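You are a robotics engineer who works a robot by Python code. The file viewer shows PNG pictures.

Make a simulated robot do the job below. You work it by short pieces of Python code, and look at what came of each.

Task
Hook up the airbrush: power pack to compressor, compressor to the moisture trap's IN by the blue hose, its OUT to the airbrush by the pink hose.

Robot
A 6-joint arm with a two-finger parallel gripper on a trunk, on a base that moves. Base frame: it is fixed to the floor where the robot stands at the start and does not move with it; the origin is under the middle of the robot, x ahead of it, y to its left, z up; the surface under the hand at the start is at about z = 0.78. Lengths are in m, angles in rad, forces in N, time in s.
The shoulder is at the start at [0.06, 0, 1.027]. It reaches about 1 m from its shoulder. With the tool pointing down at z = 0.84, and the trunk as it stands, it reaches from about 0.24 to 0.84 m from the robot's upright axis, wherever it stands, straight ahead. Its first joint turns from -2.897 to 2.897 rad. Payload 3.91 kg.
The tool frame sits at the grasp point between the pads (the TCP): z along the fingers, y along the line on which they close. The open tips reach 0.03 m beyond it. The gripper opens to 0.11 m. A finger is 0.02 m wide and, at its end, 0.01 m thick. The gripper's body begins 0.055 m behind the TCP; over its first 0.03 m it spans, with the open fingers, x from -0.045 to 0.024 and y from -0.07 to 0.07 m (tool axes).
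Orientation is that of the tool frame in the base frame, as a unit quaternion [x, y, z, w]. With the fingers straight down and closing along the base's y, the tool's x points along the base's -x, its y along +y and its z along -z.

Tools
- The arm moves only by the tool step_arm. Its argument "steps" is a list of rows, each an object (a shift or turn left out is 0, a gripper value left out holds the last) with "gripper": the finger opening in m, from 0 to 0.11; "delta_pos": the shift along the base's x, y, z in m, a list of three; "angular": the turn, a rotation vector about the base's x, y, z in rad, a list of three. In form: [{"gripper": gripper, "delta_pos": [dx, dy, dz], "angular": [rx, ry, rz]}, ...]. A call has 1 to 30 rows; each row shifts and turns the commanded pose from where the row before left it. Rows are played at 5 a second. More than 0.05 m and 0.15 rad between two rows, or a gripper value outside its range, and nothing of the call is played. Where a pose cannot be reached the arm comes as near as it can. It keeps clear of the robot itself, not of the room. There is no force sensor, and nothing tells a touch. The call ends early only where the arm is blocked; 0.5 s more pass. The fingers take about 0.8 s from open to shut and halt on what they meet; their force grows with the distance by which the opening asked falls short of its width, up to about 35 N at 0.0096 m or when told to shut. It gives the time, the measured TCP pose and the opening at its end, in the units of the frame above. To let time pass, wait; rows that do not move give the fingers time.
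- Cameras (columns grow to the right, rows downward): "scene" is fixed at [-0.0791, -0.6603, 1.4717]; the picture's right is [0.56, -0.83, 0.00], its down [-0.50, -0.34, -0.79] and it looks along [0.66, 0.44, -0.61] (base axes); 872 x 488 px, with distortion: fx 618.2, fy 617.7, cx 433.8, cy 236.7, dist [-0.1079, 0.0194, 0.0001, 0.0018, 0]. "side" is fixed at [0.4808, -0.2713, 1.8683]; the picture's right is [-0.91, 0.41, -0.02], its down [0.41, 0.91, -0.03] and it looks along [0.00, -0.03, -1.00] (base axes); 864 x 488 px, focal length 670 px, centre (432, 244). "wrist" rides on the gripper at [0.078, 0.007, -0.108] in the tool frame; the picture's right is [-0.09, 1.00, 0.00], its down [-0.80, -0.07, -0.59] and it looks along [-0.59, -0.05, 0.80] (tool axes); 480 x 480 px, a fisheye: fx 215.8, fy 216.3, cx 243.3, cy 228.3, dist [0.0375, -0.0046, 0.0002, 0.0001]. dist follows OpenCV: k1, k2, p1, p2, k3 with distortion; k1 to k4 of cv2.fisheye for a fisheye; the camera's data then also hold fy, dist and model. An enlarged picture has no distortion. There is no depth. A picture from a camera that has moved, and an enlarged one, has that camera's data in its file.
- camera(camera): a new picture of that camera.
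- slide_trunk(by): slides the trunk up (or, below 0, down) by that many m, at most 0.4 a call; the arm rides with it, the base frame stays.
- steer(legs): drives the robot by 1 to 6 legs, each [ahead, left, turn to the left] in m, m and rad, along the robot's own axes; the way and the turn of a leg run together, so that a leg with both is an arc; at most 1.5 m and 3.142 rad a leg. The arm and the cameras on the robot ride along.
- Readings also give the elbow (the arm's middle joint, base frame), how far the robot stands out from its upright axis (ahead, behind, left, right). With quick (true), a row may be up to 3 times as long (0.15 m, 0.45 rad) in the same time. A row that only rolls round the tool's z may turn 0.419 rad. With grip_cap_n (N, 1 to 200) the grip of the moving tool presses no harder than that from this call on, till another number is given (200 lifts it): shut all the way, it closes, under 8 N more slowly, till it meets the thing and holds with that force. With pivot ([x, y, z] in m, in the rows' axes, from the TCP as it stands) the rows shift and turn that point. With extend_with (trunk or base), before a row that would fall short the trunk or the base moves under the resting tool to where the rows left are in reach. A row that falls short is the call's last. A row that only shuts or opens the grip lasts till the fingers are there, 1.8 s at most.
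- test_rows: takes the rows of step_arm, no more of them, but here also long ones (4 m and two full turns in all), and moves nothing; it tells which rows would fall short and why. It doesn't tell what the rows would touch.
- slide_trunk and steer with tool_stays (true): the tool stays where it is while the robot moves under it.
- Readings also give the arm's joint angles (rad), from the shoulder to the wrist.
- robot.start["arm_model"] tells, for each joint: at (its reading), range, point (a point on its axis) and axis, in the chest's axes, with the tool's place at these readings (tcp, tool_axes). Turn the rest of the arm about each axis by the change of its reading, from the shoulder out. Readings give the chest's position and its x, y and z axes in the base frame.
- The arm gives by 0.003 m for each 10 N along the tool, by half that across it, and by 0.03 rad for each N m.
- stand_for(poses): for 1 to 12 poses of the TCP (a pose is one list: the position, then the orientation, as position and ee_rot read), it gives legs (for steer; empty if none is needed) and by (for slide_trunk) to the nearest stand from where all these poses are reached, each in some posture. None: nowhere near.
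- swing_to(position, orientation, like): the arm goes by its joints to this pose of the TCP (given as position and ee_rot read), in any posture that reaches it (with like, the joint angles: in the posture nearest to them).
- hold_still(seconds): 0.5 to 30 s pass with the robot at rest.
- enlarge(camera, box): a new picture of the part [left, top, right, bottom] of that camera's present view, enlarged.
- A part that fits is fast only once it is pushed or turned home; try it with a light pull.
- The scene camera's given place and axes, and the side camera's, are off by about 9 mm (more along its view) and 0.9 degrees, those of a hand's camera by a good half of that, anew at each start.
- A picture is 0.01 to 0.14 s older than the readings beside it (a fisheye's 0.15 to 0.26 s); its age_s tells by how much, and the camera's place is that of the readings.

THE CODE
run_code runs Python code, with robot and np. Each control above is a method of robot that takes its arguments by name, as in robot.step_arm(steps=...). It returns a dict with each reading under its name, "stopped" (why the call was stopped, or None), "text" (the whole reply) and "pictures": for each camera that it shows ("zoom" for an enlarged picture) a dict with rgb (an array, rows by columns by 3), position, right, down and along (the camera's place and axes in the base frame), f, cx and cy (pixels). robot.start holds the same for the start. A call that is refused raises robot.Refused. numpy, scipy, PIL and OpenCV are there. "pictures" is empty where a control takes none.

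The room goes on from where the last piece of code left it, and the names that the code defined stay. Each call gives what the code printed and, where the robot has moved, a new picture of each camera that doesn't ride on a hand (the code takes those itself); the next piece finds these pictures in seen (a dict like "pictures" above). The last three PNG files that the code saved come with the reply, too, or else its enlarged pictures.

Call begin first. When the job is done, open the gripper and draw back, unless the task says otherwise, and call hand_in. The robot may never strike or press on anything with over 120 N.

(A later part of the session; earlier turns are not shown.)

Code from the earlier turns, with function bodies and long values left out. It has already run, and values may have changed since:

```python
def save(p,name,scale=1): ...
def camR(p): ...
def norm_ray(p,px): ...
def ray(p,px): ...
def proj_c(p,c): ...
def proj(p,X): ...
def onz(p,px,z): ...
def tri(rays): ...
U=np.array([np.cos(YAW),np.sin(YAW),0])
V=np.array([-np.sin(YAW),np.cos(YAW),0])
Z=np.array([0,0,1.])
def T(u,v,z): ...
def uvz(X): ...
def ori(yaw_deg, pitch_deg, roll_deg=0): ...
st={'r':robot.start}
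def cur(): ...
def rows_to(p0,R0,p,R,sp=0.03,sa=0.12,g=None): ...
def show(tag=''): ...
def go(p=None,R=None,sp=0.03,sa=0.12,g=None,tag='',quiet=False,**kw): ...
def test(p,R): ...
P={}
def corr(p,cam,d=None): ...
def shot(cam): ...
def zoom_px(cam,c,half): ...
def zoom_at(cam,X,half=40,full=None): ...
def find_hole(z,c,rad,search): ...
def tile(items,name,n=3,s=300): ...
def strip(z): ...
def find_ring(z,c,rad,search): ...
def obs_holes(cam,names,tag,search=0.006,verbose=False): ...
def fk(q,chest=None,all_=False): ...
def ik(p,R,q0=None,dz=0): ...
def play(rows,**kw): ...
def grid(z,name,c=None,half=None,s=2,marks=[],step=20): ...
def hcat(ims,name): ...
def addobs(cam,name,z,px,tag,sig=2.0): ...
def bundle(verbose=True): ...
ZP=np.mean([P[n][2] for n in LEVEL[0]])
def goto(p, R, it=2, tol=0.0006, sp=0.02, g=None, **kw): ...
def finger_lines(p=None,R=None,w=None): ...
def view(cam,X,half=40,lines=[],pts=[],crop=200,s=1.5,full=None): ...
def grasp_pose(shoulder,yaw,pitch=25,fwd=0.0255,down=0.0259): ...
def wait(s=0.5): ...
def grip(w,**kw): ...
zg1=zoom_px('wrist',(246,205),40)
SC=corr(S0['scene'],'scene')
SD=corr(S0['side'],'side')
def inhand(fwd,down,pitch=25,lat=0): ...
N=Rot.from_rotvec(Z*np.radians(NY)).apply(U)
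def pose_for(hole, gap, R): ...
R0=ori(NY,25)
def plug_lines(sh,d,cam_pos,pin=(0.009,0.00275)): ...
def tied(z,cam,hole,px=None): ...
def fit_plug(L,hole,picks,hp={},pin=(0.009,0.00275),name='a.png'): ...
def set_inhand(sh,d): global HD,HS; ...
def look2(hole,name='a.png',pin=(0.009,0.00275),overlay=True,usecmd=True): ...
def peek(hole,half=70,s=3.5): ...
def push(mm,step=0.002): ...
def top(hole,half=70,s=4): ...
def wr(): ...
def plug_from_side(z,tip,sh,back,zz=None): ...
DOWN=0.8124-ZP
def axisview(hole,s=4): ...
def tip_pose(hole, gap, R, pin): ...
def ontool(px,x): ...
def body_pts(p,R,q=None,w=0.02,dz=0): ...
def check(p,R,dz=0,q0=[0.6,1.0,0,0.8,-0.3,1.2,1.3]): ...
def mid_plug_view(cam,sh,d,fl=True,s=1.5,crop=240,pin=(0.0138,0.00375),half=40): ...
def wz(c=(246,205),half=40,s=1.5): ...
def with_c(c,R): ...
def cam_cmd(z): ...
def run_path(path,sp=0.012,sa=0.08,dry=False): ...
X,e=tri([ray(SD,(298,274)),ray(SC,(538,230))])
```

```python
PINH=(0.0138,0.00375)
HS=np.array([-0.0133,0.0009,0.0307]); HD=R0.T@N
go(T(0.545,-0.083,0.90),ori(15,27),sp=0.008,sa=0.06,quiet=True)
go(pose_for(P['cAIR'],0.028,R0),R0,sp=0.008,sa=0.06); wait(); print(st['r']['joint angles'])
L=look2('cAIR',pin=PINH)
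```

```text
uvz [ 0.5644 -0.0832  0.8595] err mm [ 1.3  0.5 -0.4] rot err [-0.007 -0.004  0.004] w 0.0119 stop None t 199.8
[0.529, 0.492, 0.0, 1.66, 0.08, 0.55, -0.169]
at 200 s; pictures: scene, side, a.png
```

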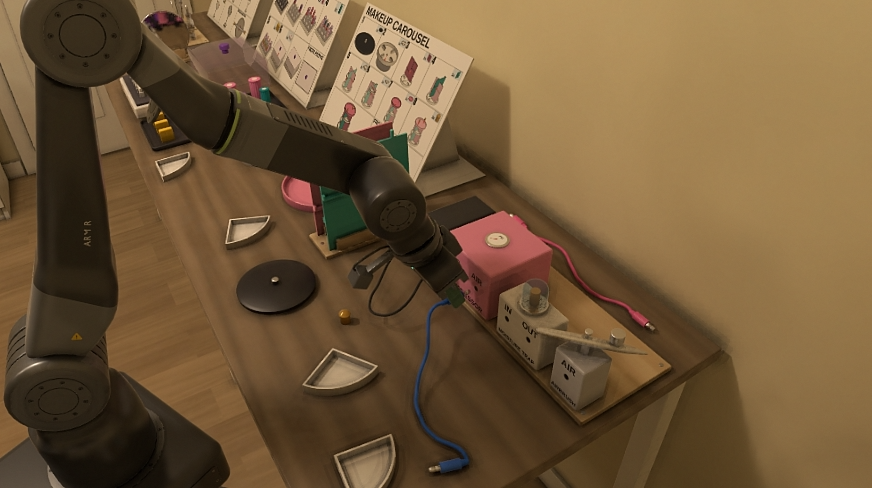

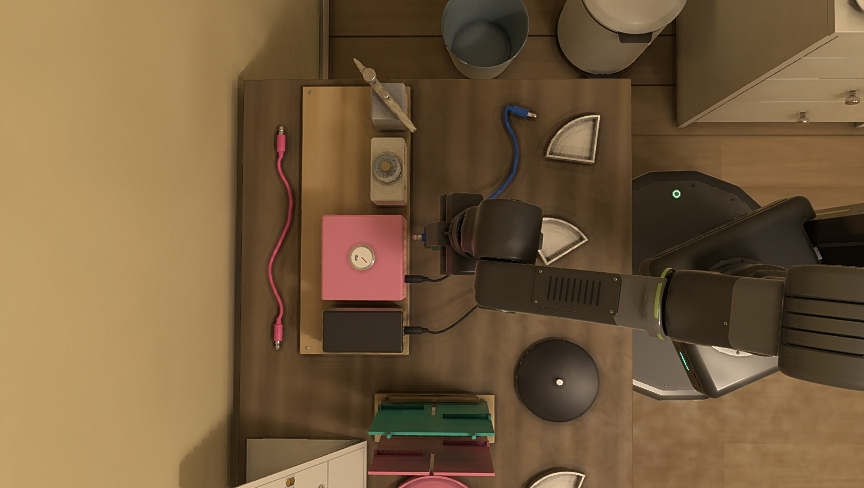

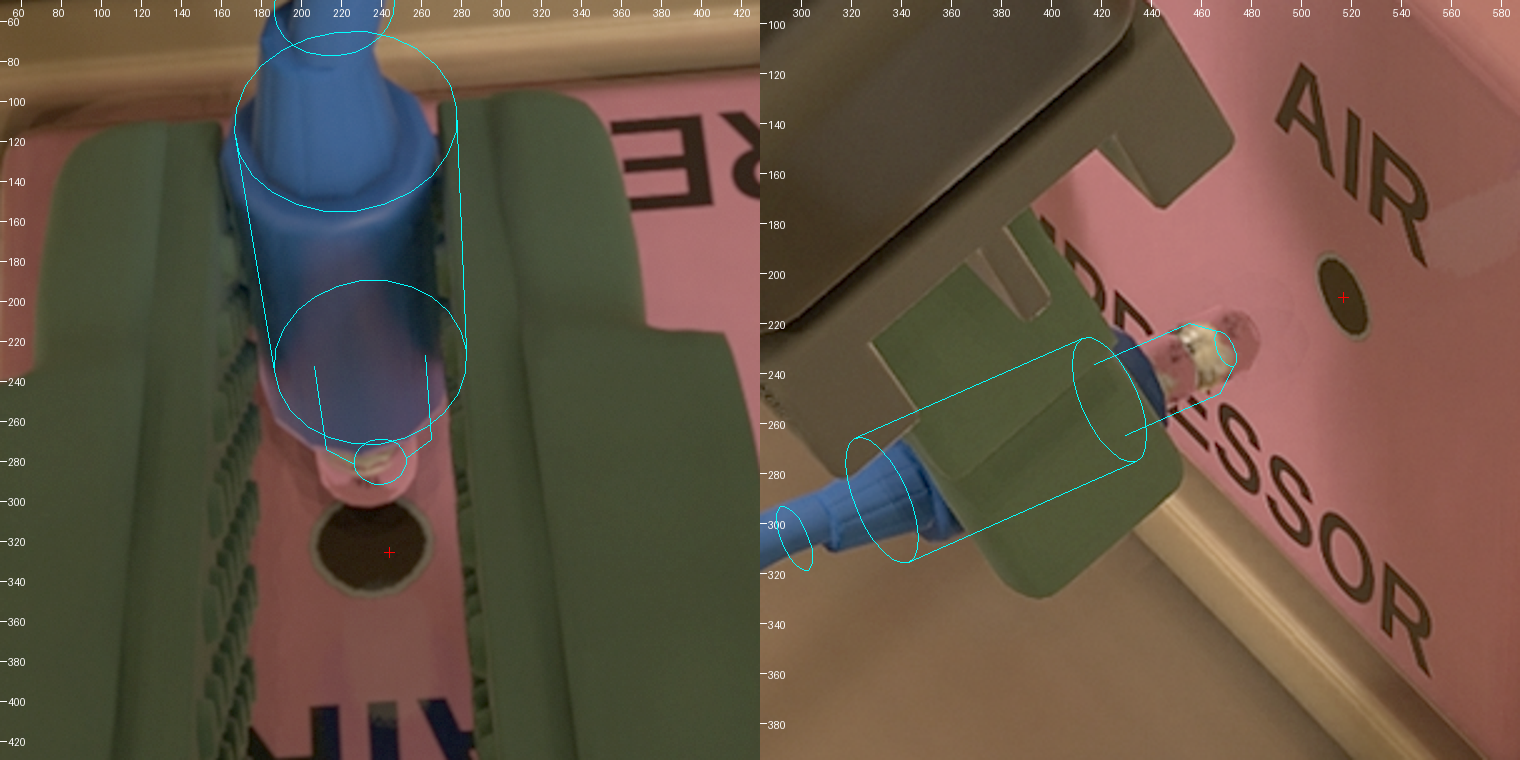

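```python
sh,d=fit_plug(L,'cAIR',[('scene',0.0138,(478.5,225)),('wrist',0.0103,(232.3,281)),('wrist',-0.0266,(214.5,123)),('scene',-0.0266,(344,282))],hp={'wrist':(235,323.5)},pin=PINH,name='a.png')
set_inhand(sh,d)
go(tip_pose('cAIR',0.0168,st['cR'],0.0138),sp=0.005); wait()
def three(hole,name='b.png'): hcat([axisview(hole),top(hole),grid(zoom_px('wrist',(246,212),40),None,(240,240),140,2)],name)
three('cAIR')
```

```text
wrist hole px [235.  323.5] shift mm [0.22 1.41 0.36]
res [-0.    0.4   0.21 -0.13 -0.28  0.01  0.14  0.32 -0.02 -0.   -0.44 -0.26]
tip rel hole (n,lat,z) mm [-10.99   0.34   0.31] dir deg (yaw,pitch) [-0.01 -0.17]
 uvz [ 0.5717 -0.0837  0.8591] err mm [ 0.6  0.3 -0.5] rot err [-0.007 -0.004  0.004] w 0.0119 stop None t 201.1
at 202 s; pictures: scene, side, a.png, b.png
```

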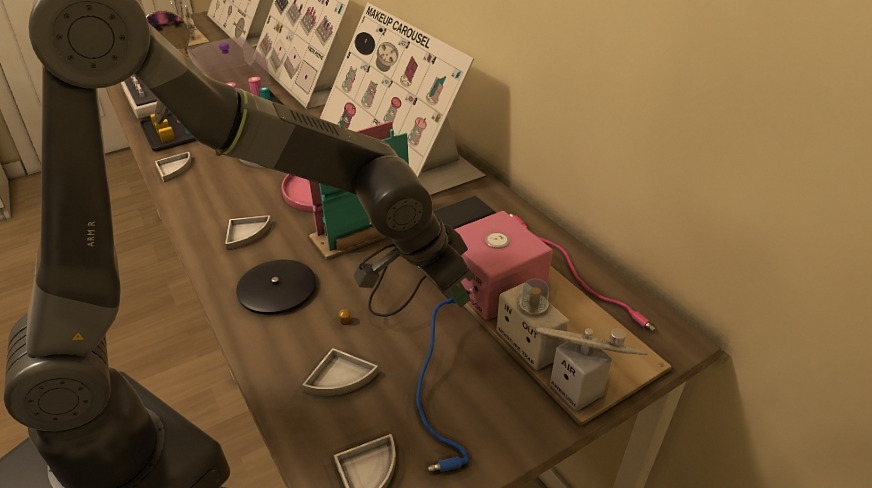

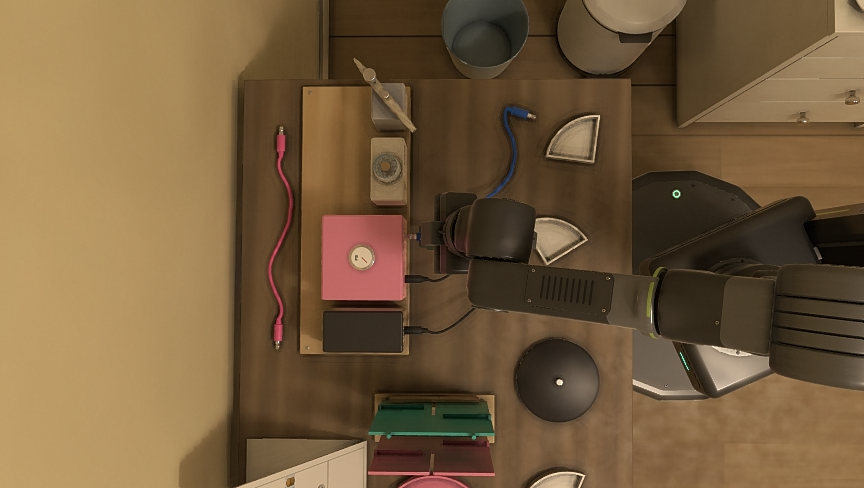

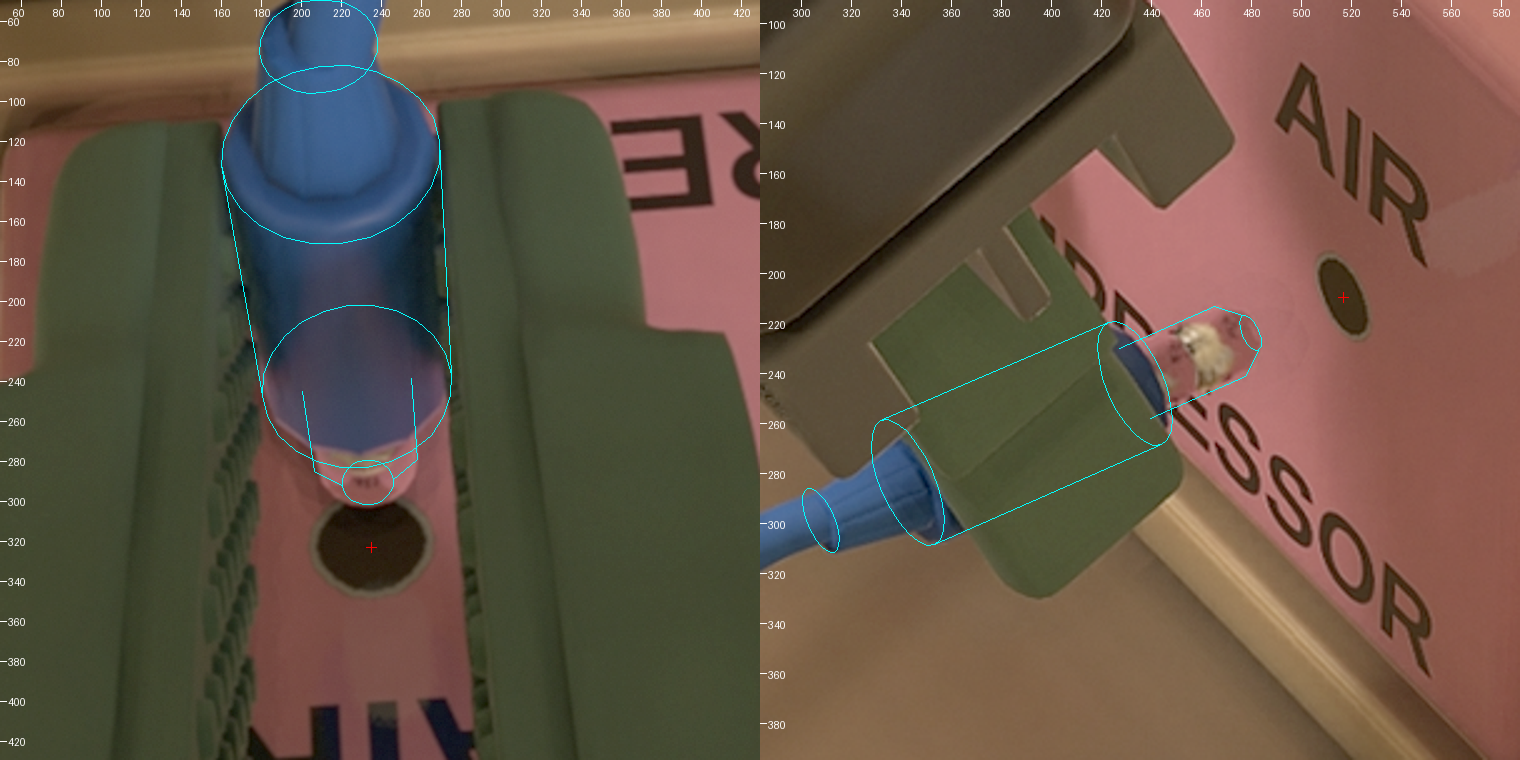

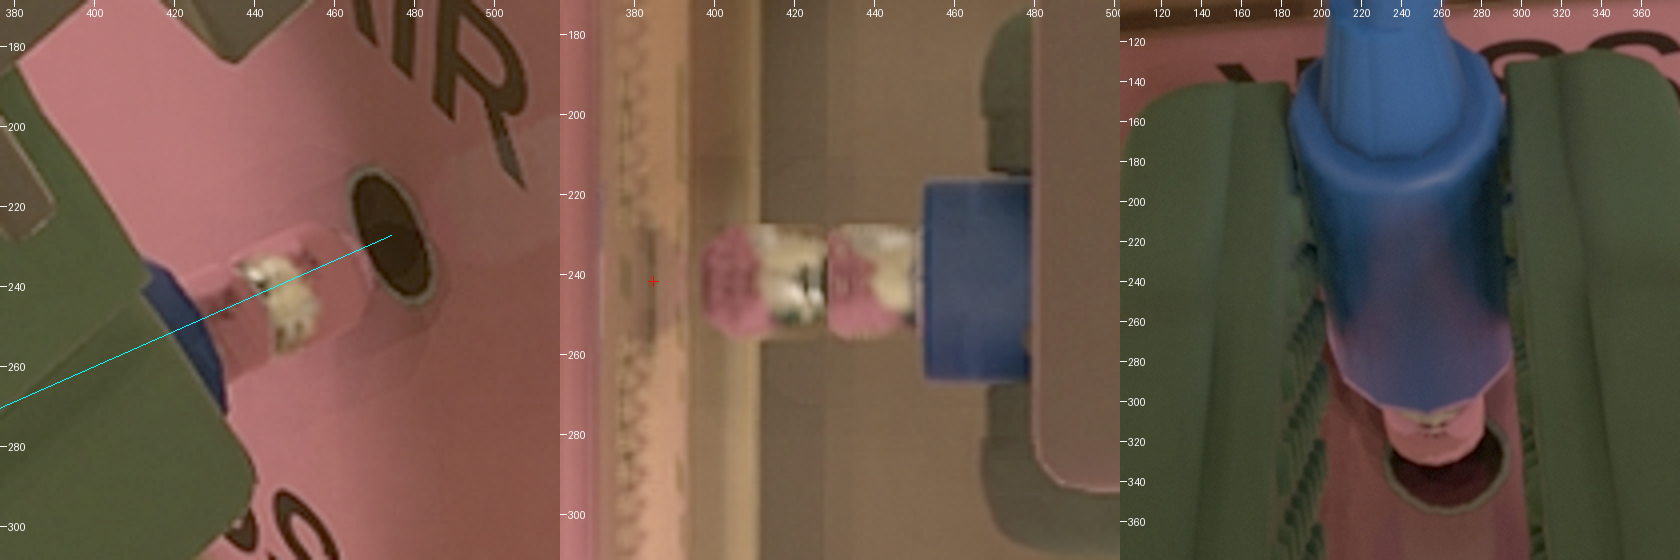

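```python
go(st['cp']+0.0005*V,quiet=True)
ims=[]
push(10); ims.append(top('cAIR',60,3.3))
push(4); ims.append(top('cAIR',60,3.3))
push(3); ims.append(top('cAIR',60,3.3))
push(2); ims.append(top('cAIR',60,3.3))
hcat(ims,'a.png')
```

```text
push uvz [ 0.5808 -0.0832  0.8607] err mm [-0.3  0.3  1.1] rot err [-0.004  0.     0.004] w 0.0119 stop None t 203.9
push uvz [ 0.5857 -0.0842  0.8607] err mm [ 0.6 -0.7  1.1] rot err [-0.006  0.001  0.004] w 0.0119 stop None t 205.2
push uvz [ 0.5851 -0.0828  0.86  ] err mm [-3.   0.6  0.4] rot err [-0.003  0.008 -0.   ] w 0.0119 stop None t 206.4
push uvz [ 0.5864 -0.0831  0.8608] err mm [-3.7  0.3  1.2] rot err [-0.002  0.008  0.003] w 0.0119 stop None t 207.5
at 207 s; pictures: scene, side, a.png
```

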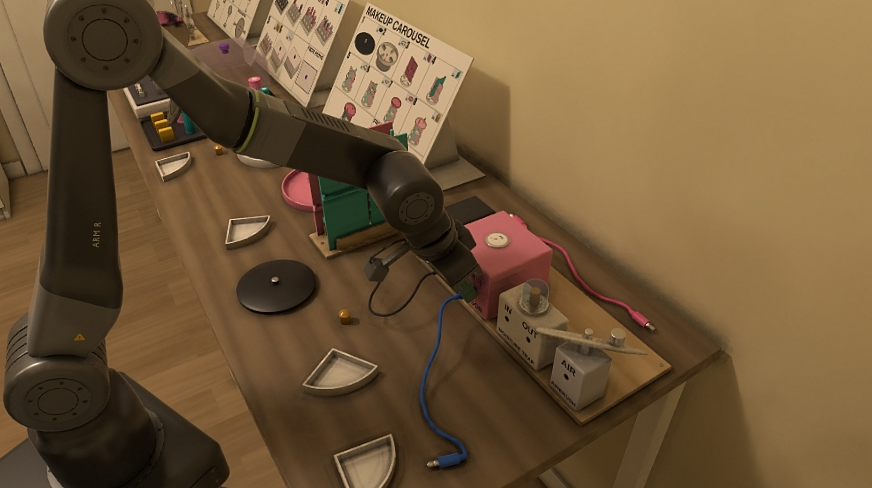

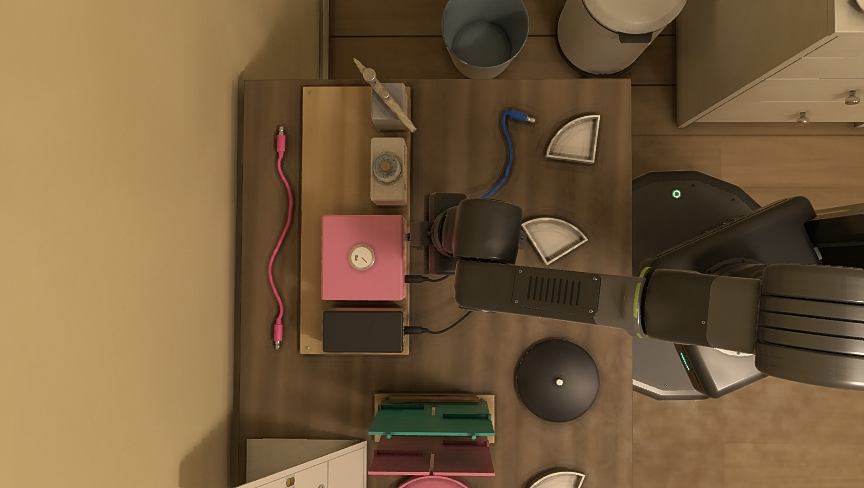

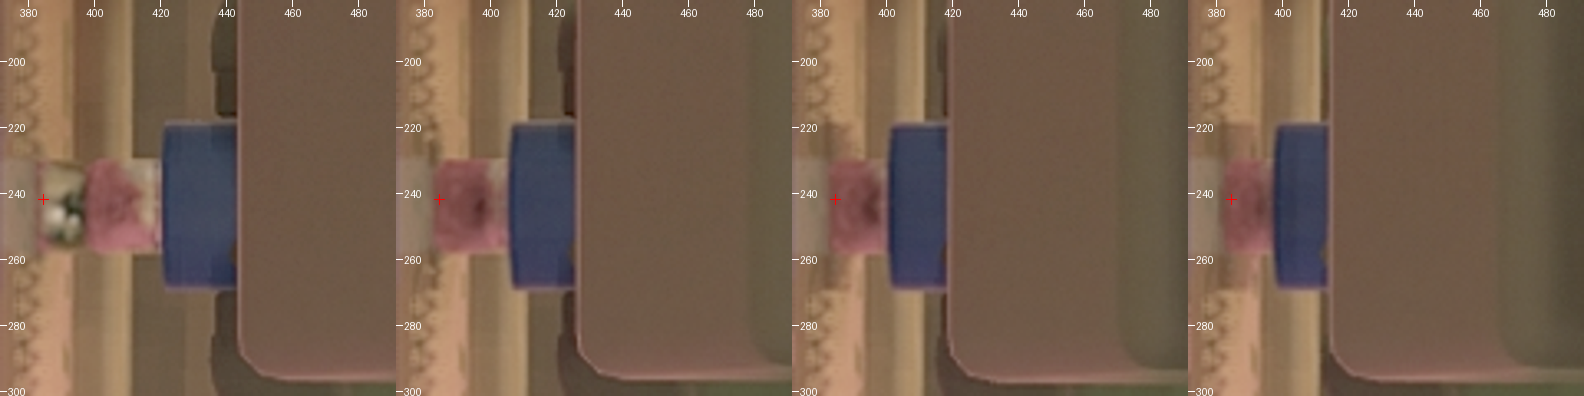

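```python
ims=[]
push(2); ims.append(top('cAIR',60,3.3))
push(2); ims.append(top('cAIR',60,3.3))
hcat(ims+[wr()],'a.png')
```

```text
push uvz [ 0.5891 -0.0822  0.8598] err mm [-3.   1.2  0.2] rot err [-0.002  0.006  0.002] w 0.0119 stop None t 208.7
push uvz [ 0.5901 -0.0823  0.8602] err mm [-4.   1.1  0.6] rot err [-0.002  0.006  0.002] w 0.0119 stop None t 209.8
at 210 s; pictures: scene, side, a.png
```

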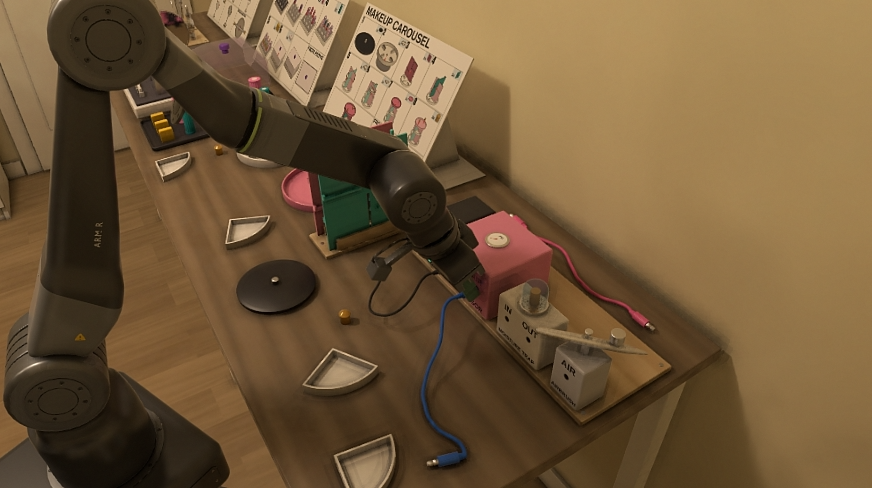

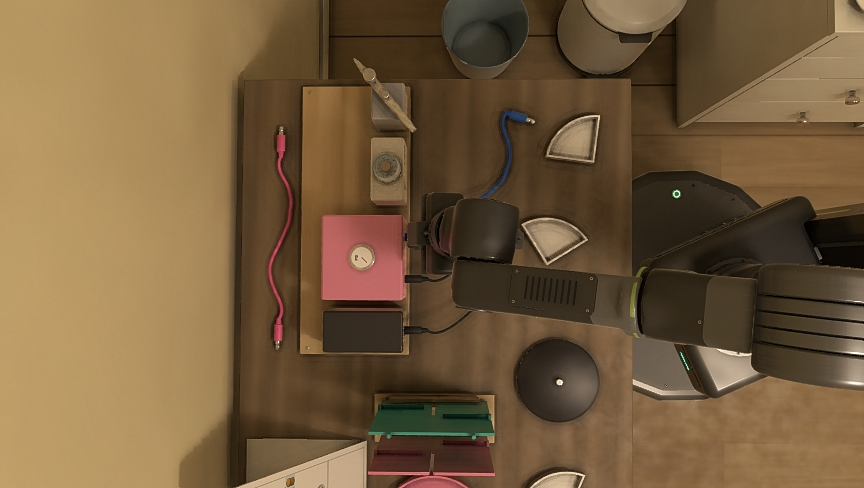

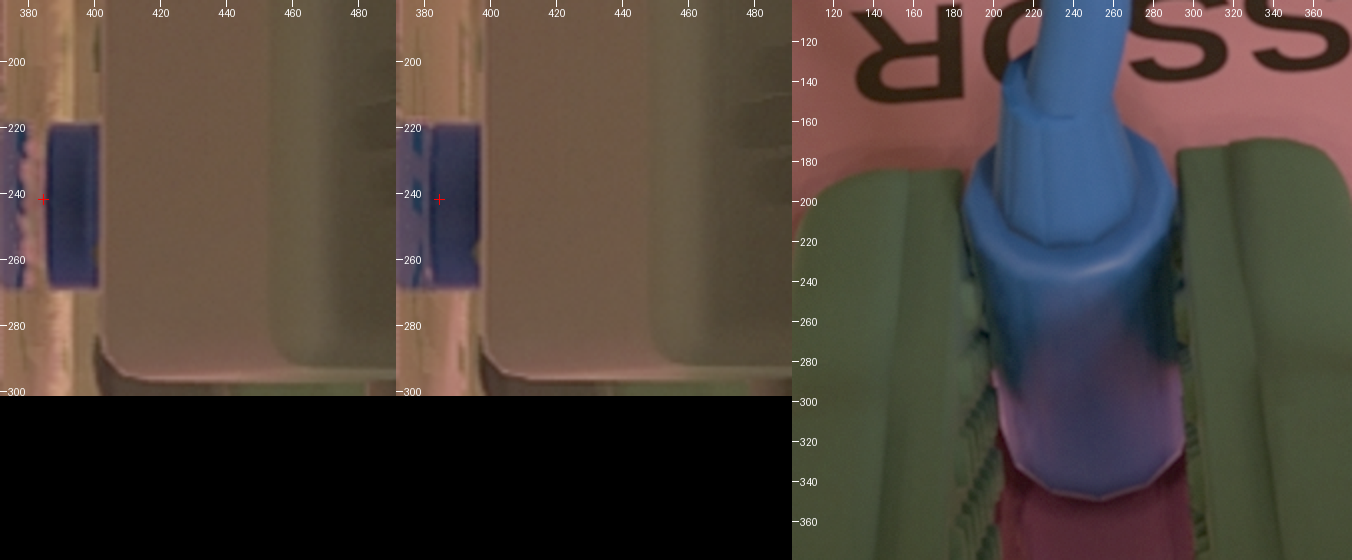

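```python
ims=[]
push(1.2); ims.append(top('cAIR',60,3.3))
push(-5.7); ims.append(top('cAIR',60,3.3))
push(-1.2); ims.append(top('cAIR',60,3.3))
hcat(ims,'a.png')
```

```text
push uvz [ 0.5902 -0.0822  0.8603] err mm [-5.1  1.2  0.7] rot err [-0.     0.006  0.003] w 0.0119 stop None t 210.6
push uvz [ 0.59   -0.0823  0.86  ] err mm [0.4 1.1 0.4] rot err [-0.004 -0.     0.002] w 0.0119 stop None t 212.0
push uvz [ 0.5899 -0.0822  0.8599] err mm [1.5 1.2 0.3] rot err [-0.006 -0.002  0.002] w 0.0119 stop None t 212.9
at 213 s; pictures: scene, side, a.png
```

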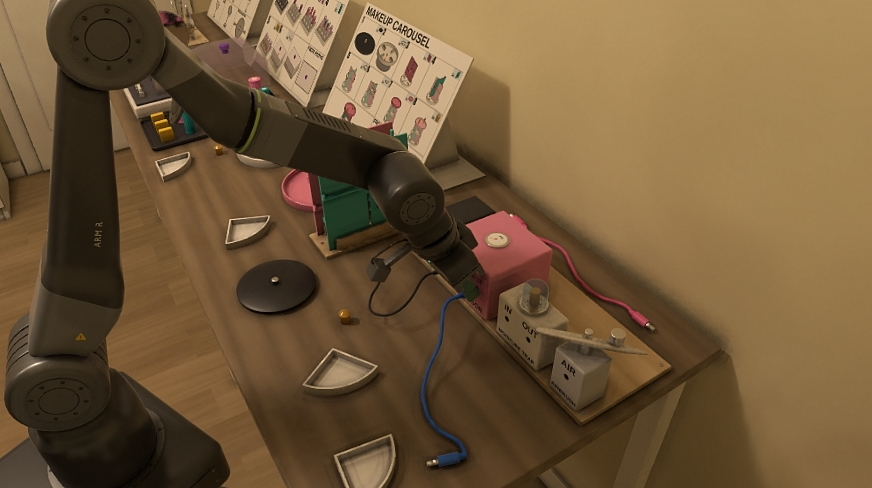

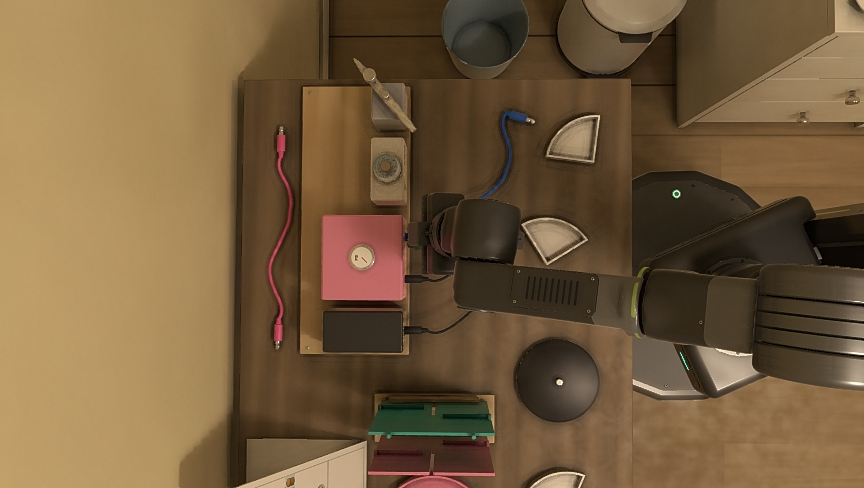

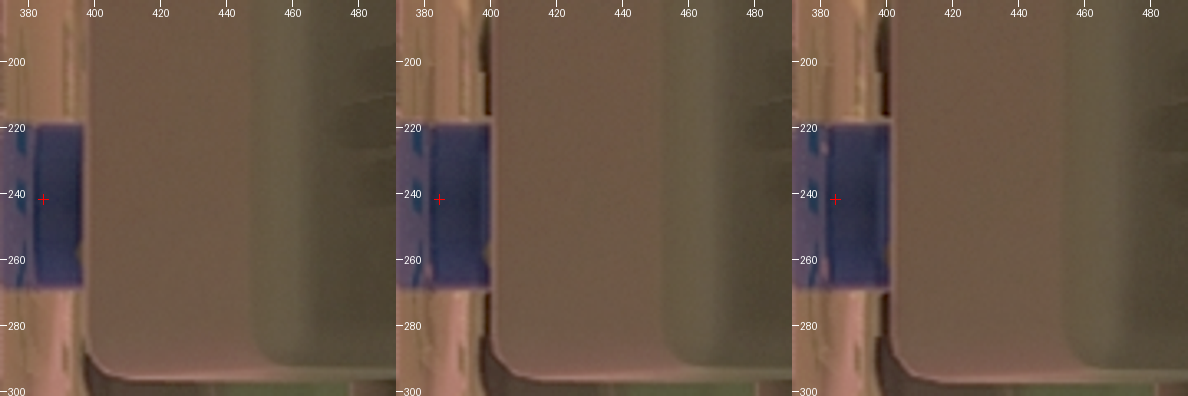

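```python
def release(hole,pre=1.8):
    push(pre); grip(0.03)
    go(st['cp']-0.03*st['cR'][:,2],sp=0.01,quiet=True)
    go(st['cp']+0.05*Z-0.03*U,sp=0.02); wait()
    return [peek(hole,80,3),top(hole,80,3)]
ims=release('cAIR')
zB=zoom_px('side',(517,119),40); zBs=zoom_px('scene',(450,447),40)
hcat(ims,'a.png'); hcat([grid(zB,None,(432,244),150,2.2),grid(zBs,None,(400,300),180,2)],'b.png')
```

```text
push uvz [ 0.5899 -0.0823  0.86  ] err mm [-0.3  1.1  0.4] rot err [-0.004 -0.     0.002] w 0.0119 stop None t 213.8
width 0.03
 uvz [ 0.5478 -0.0835  0.9367] err mm [ 0.3  0.  -0.1] rot err [-0.004 -0.     0.002] w 0.03 stop None t 217.4
at 218 s; pictures: scene, side, a.png, b.png
```

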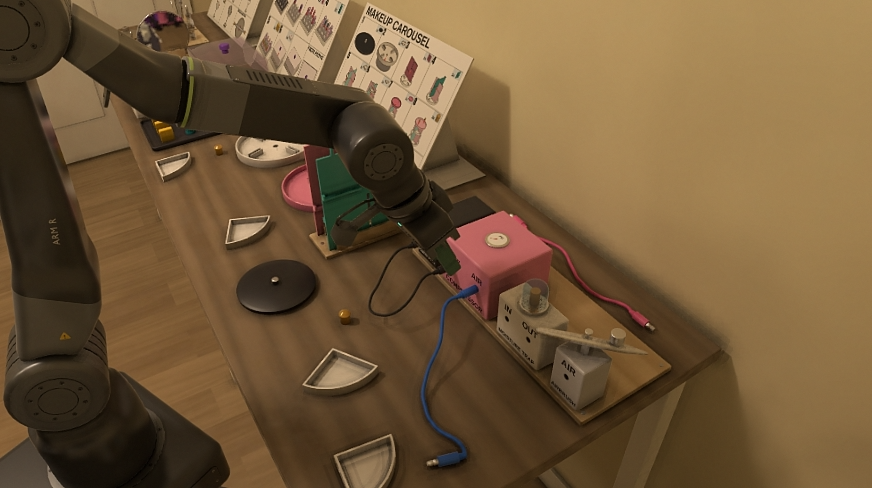

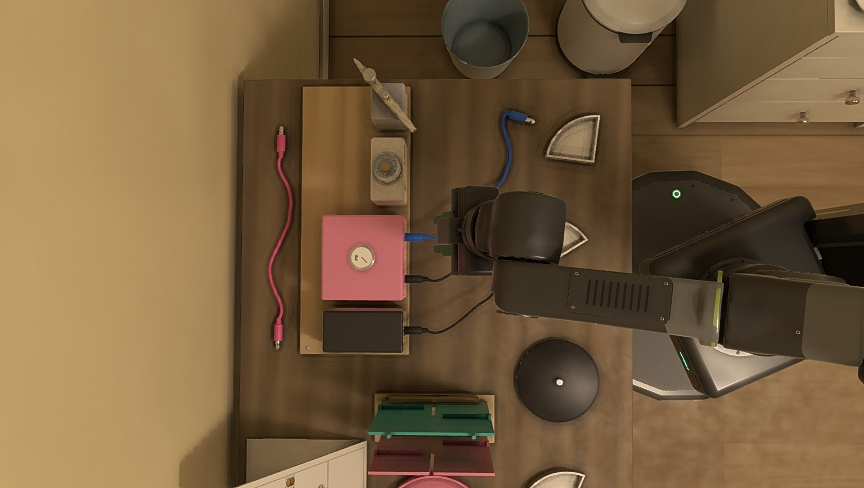

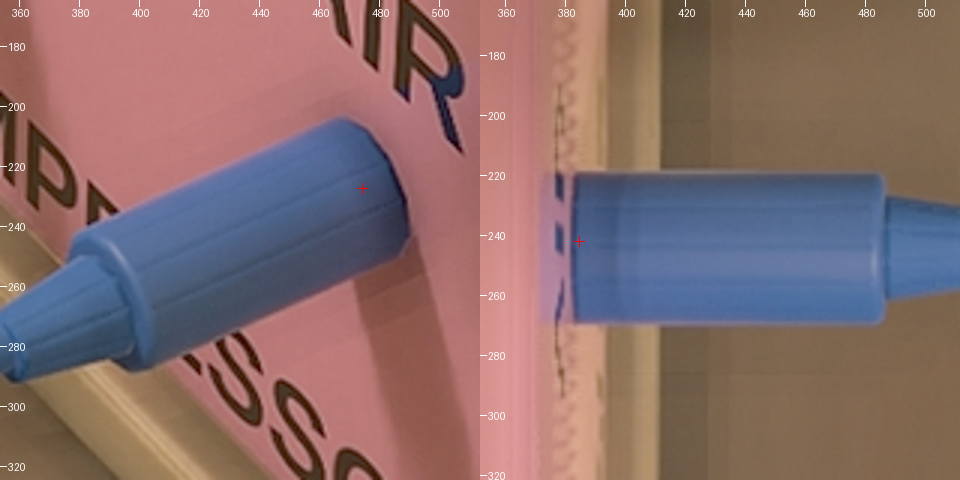

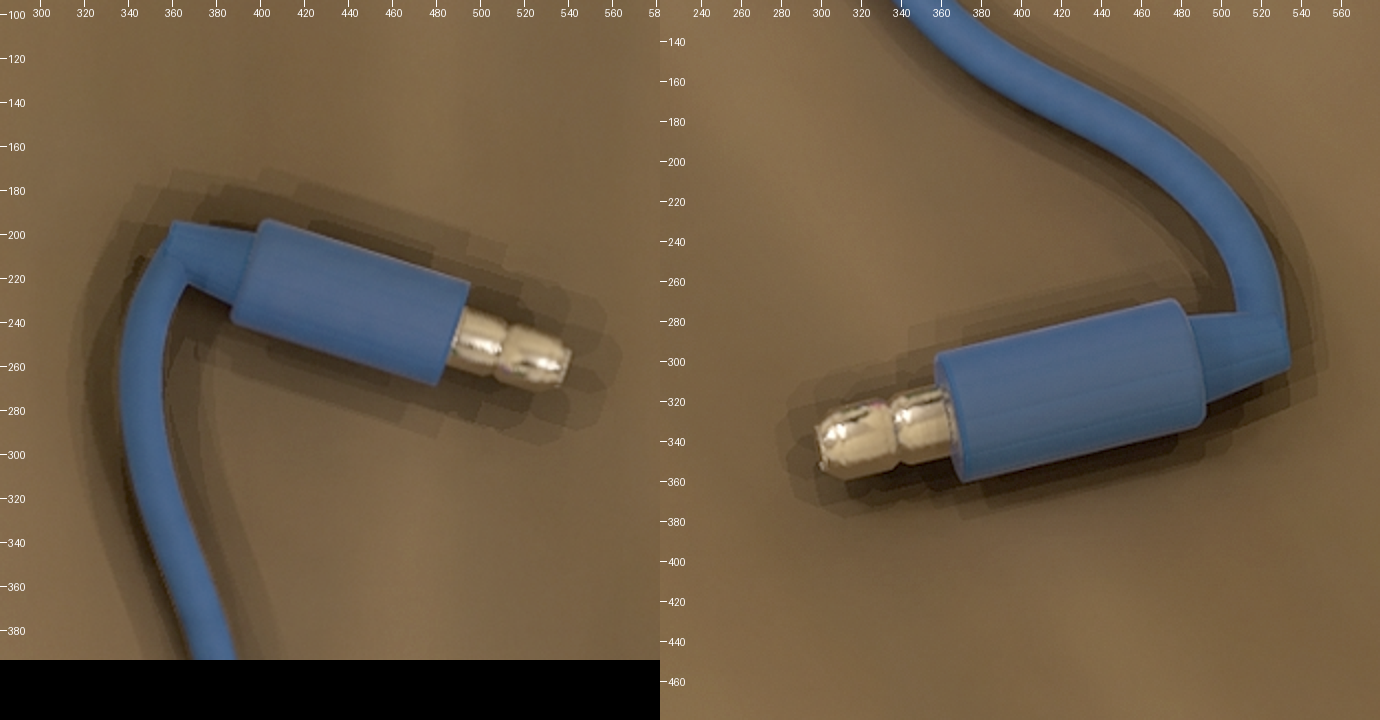

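```python
shB,yB=plug_from_side(zB,(539,260),(487,245.5),(394.5,216.5)); yB-=360
pg,Rg=grasp_pose(shB,yB,down=DOWN)
check(pg,Rg,0,[0.9,0.8,0,1.2,-0.2,1.6,2.6]); B=body_pts(pg,Rg); print([uvz(x) for x in B['cam']])
u_,v_,z_=uvz(pg)
run_path([((0.48,-0.16,0.97),(-60,20)),((0.46,-0.24,0.97),(-130,20)),((u_,v_,0.95),(yB,25))],sp=0.03,sa=0.12); print(st['r']['joint angles'])
```

```text
shoulder [ 0.4268 -0.2747  0.7891] yaw 163.3 len 0.0256
dz 0 q [ 0.92  0.84  0.    1.24 -0.09  1.49  2.97] e 0.0 {'rail': 'u 0.439..0.529 zmin 0.855', 'block': 'u 0.429..0.458 zmin 0.881', 'cam': 'u 0.537..0.606 zmin 0.854', 'wrist': 'u 0.468..0.631 zmin 0.938'}
[array([ 0.5675, -0.3033,  0.9154]), array([ 0.5485, -0.2976,  0.8728]), array([ 0.5561, -0.3416,  0.9154]), array([ 0.537 , -0.3359,  0.8728]), array([ 0.6057, -0.3147,  0.8968]), array([ 0.5867, -0.309 ,  0.8542]), array([ 0.5943, -0.3531,  0.8968]), array([ 0.5752, -0.3474,  0.8542])]
every row is in reach
 uvz [ 0.4517 -0.2822  0.9507] err mm [ 0.5 -0.2  0.7] rot err [0.011 0.001 0.002] w 0.03 stop None t 224.4
[0.923, 0.693, 0.0, 1.073, -0.086, 1.81, 2.932]
at 224 s; pictures: scene, side
```

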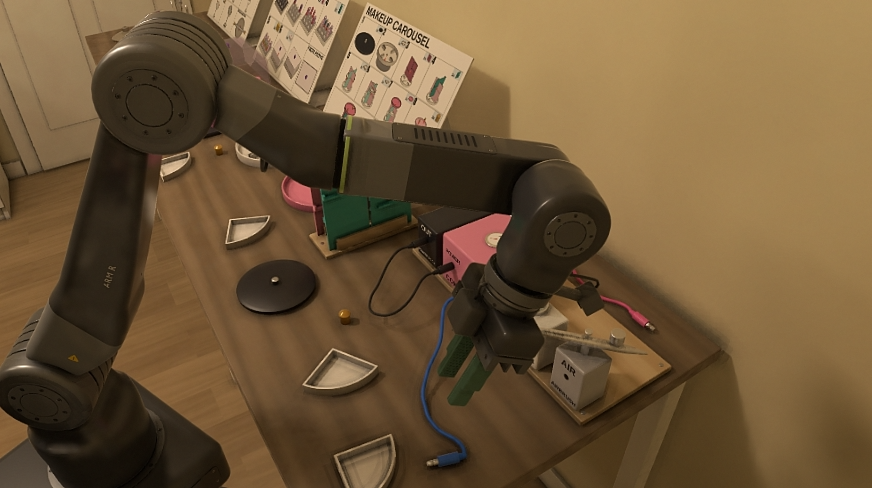

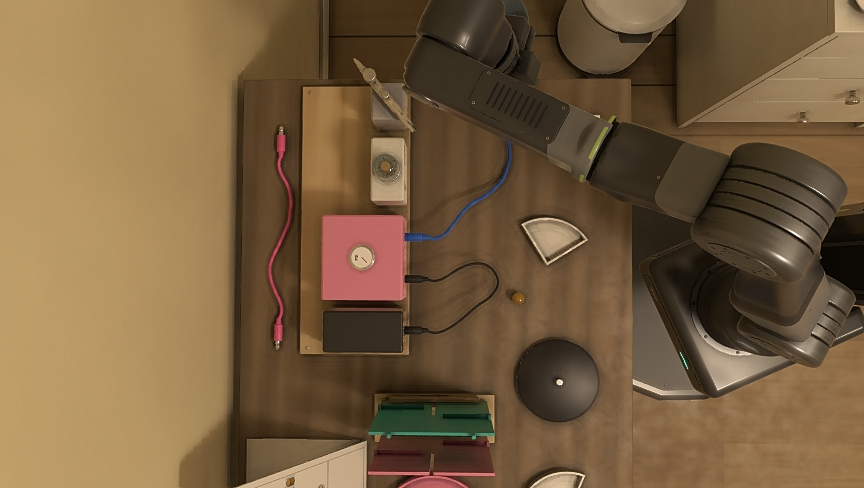

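```python
pg,Rg=grasp_pose(shB,yB+2,down=DOWN)
test(pg,Rg)
go(pg+0.05*Z,Rg,sp=0.02,quiet=True); go(pg+0.016*Z,Rg,sp=0.01); wait(); print(st['r']['joint angles'])
dB=T(np.cos(np.radians(yB)),np.sin(np.radians(yB)),0)
z1,i1=mid_plug_view('wrist',shB,dB,fl=False); z2,i2=mid_plug_view('scene',shB,dB,fl=False)
hcat([i1,i2],'a.png')
```

```text
every row is in reach
 uvz [ 0.4526 -0.282   0.8288] err mm [ 1.1 -0.8  0.4] rot err [ 0.008  0.004 -0.001] w 0.03 stop None t 227.0
[0.918, 0.815, 0.0, 1.227, -0.094, 1.529, 2.934]
at 228 s; pictures: scene, side, a.png
```

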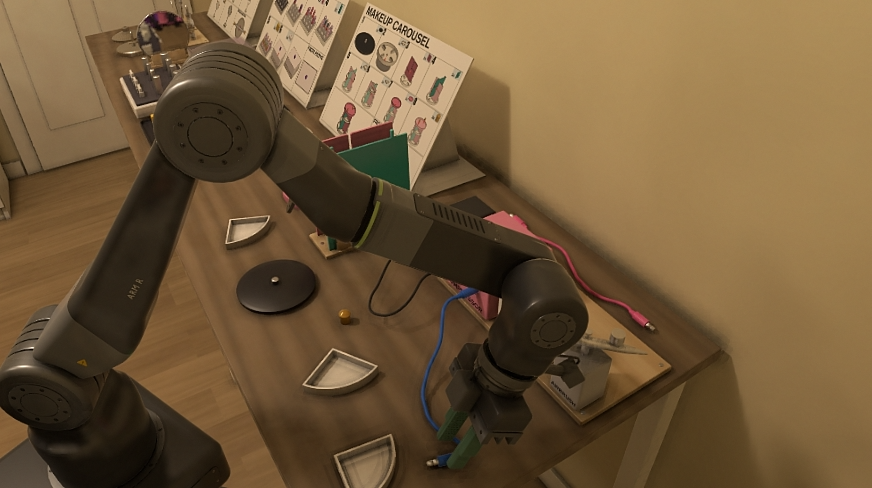

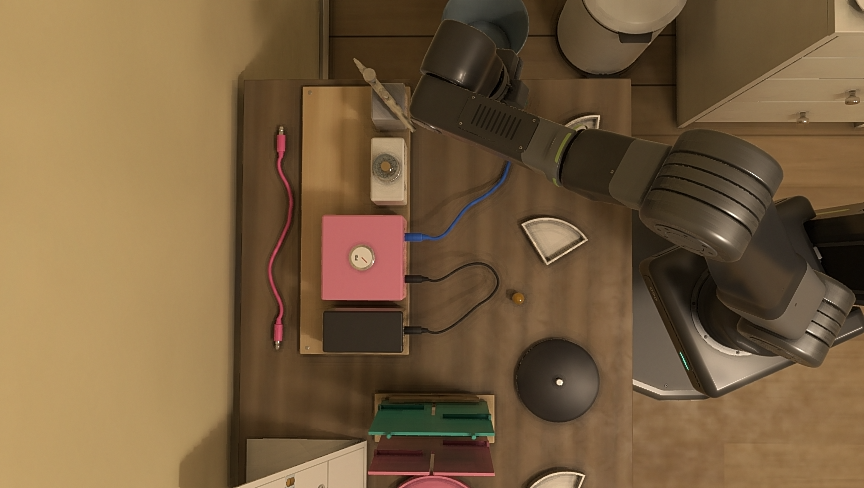

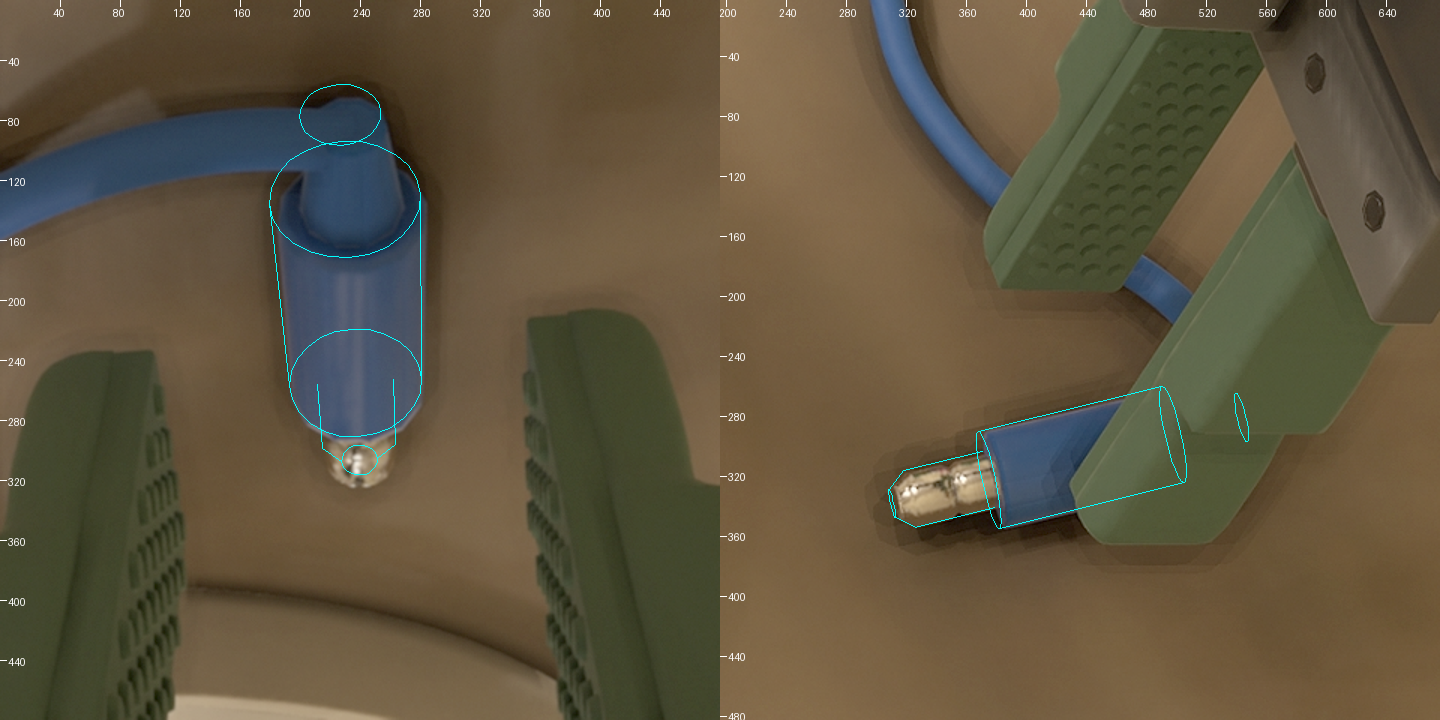

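```python
grip(0.024)
go(pg,Rg,sp=0.008); wait(); i0=wr()
grip(0.018); grip(0.0)
go(st['cp']+0.04*Z,sp=0.01); wait()
hcat([i0,wr(),grid(zg1,None,(240,240),140,2)],'a.png')
```

```text
width 0.0238
 uvz [ 0.4545 -0.2818  0.8129] err mm [ 3.  -0.6  0.5] rot err [0.01  0.003 0.   ] w 0.0238 stop None t 230.1
width 0.0177
width 0.0125
 uvz [ 0.4516 -0.2832  0.8526] err mm [ 0.1 -2.   0.2] rot err [ 0.006 -0.002 -0.002] w 0.0125 stop None t 234.6
at 235 s; pictures: scene, side, a.png
```

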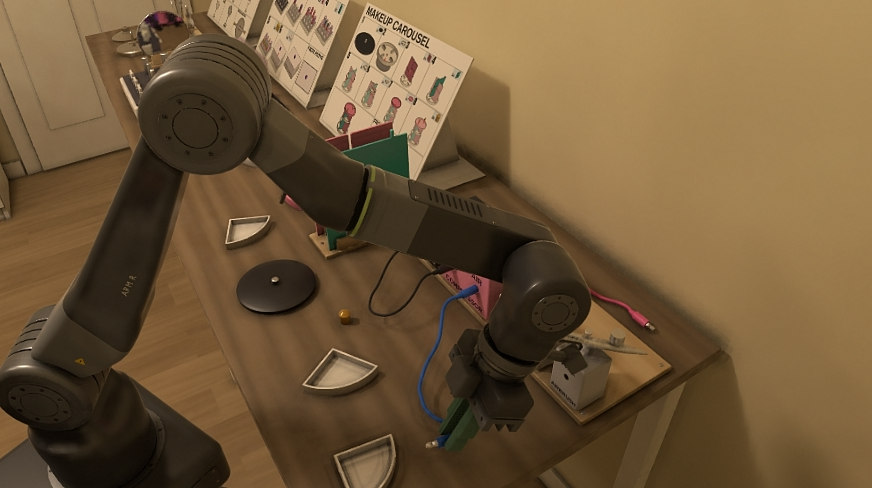

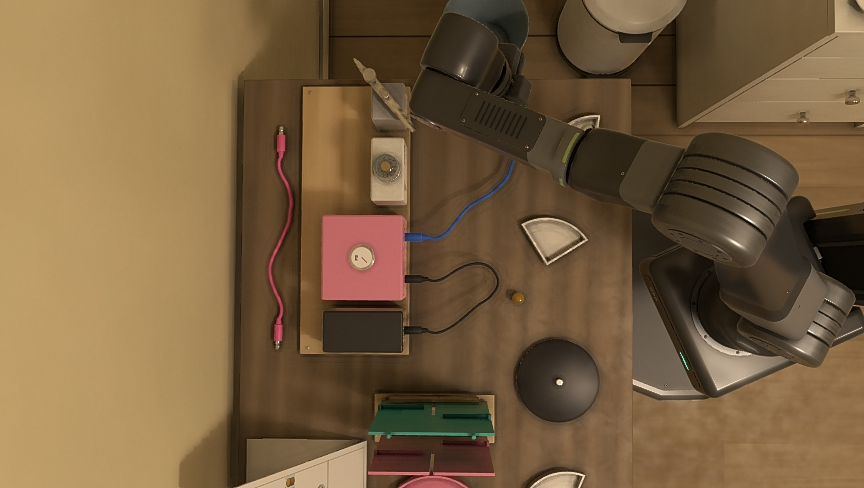

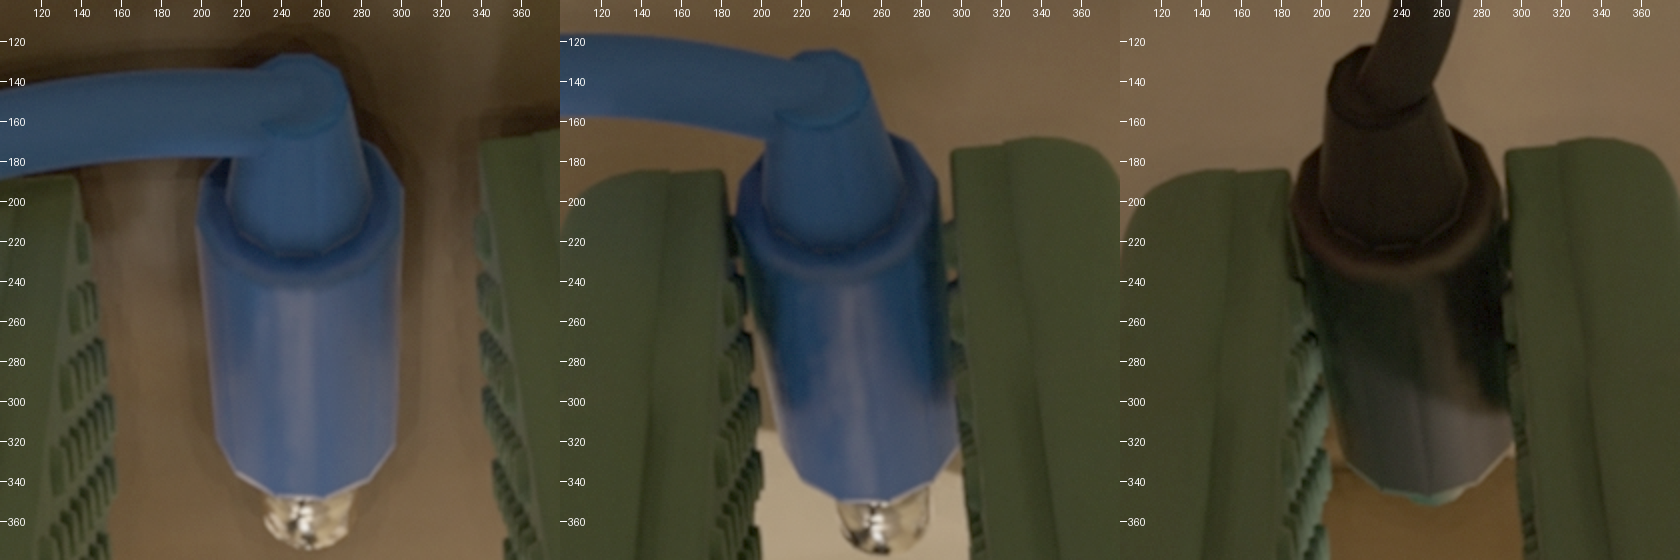

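```python
run_path([((0.455,-0.275,0.875),(-160,25)),((0.47,-0.26,0.875),(-110,25)),((0.51,-0.235,0.87),(-60,25))],sp=0.01,sa=0.08); wait()
save(shot('wrist'),'w.png',1.5)
```

```text
every row is in reach
 uvz [ 0.5117 -0.235   0.8703] err mm [1.7 0.  0.3] rot err [-0.003  0.002  0.005] w 0.0125 stop None t 241.6
at 242 s; pictures: scene, side, w.png
```

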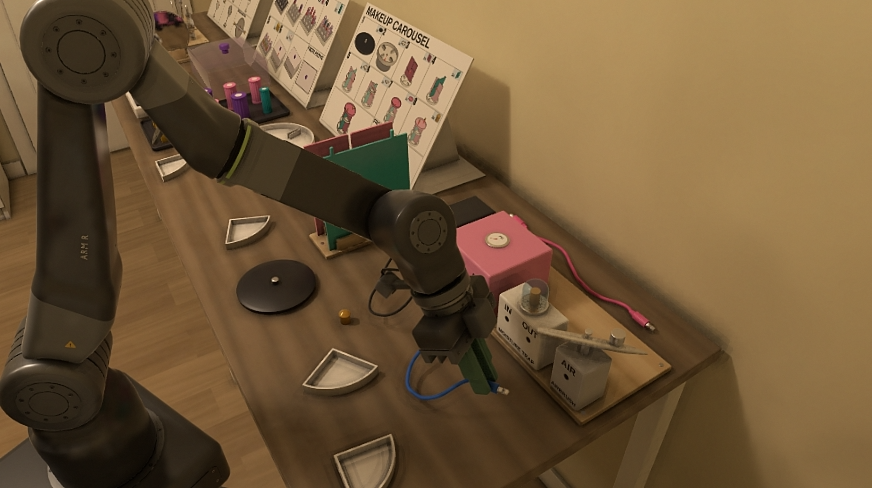

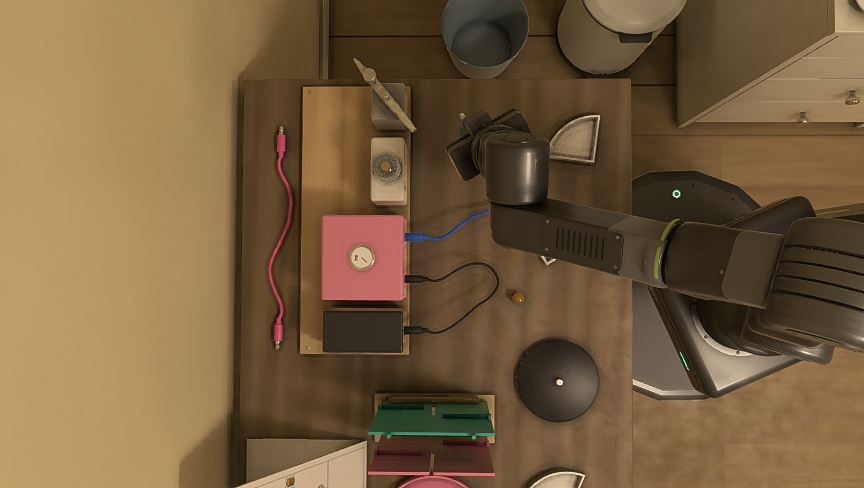

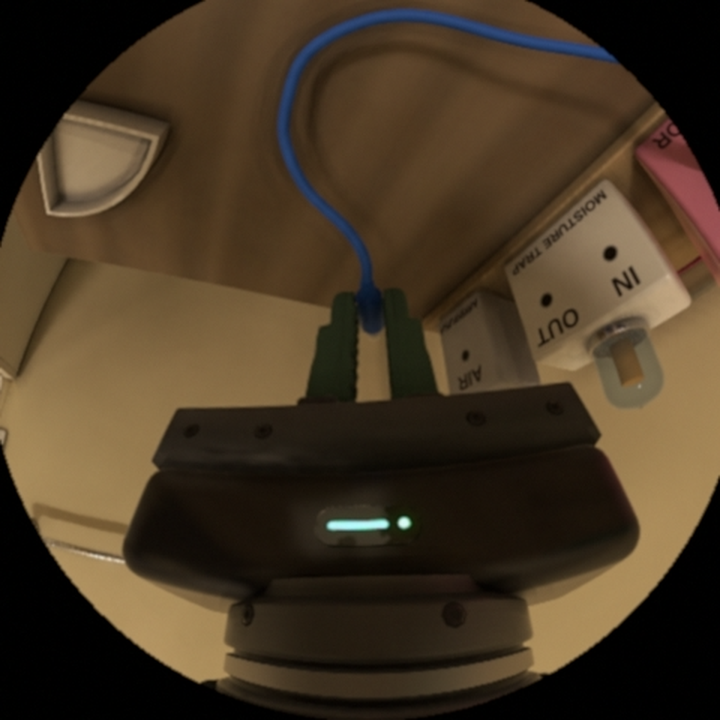

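```python
run_path([((0.545,-0.195,0.865),(-20,25))],sp=0.01,sa=0.08)
go(pose_for(P['IN'],0.030,R0),R0,sp=0.008,sa=0.06); wait(); print(st['r']['joint angles'])
L=look2('IN',pin=PINH)
```

```text
every row is in reach
 uvz [ 0.5472 -0.1956  0.8638] err mm [ 2.2 -0.6 -1.2] rot err [-0.004 -0.002  0.005] w 0.0125 stop None t 244.3
 uvz [ 0.5587 -0.1609  0.8587] err mm [ 0.5 -0.7 -0.9] rot err [ 0.001 -0.003 -0.001] w 0.0125 stop None t 246.1
[0.71, 0.529, 0.0, 1.576, 0.213, 0.621, -0.431]
at 247 s; pictures: scene, side, a.png
```

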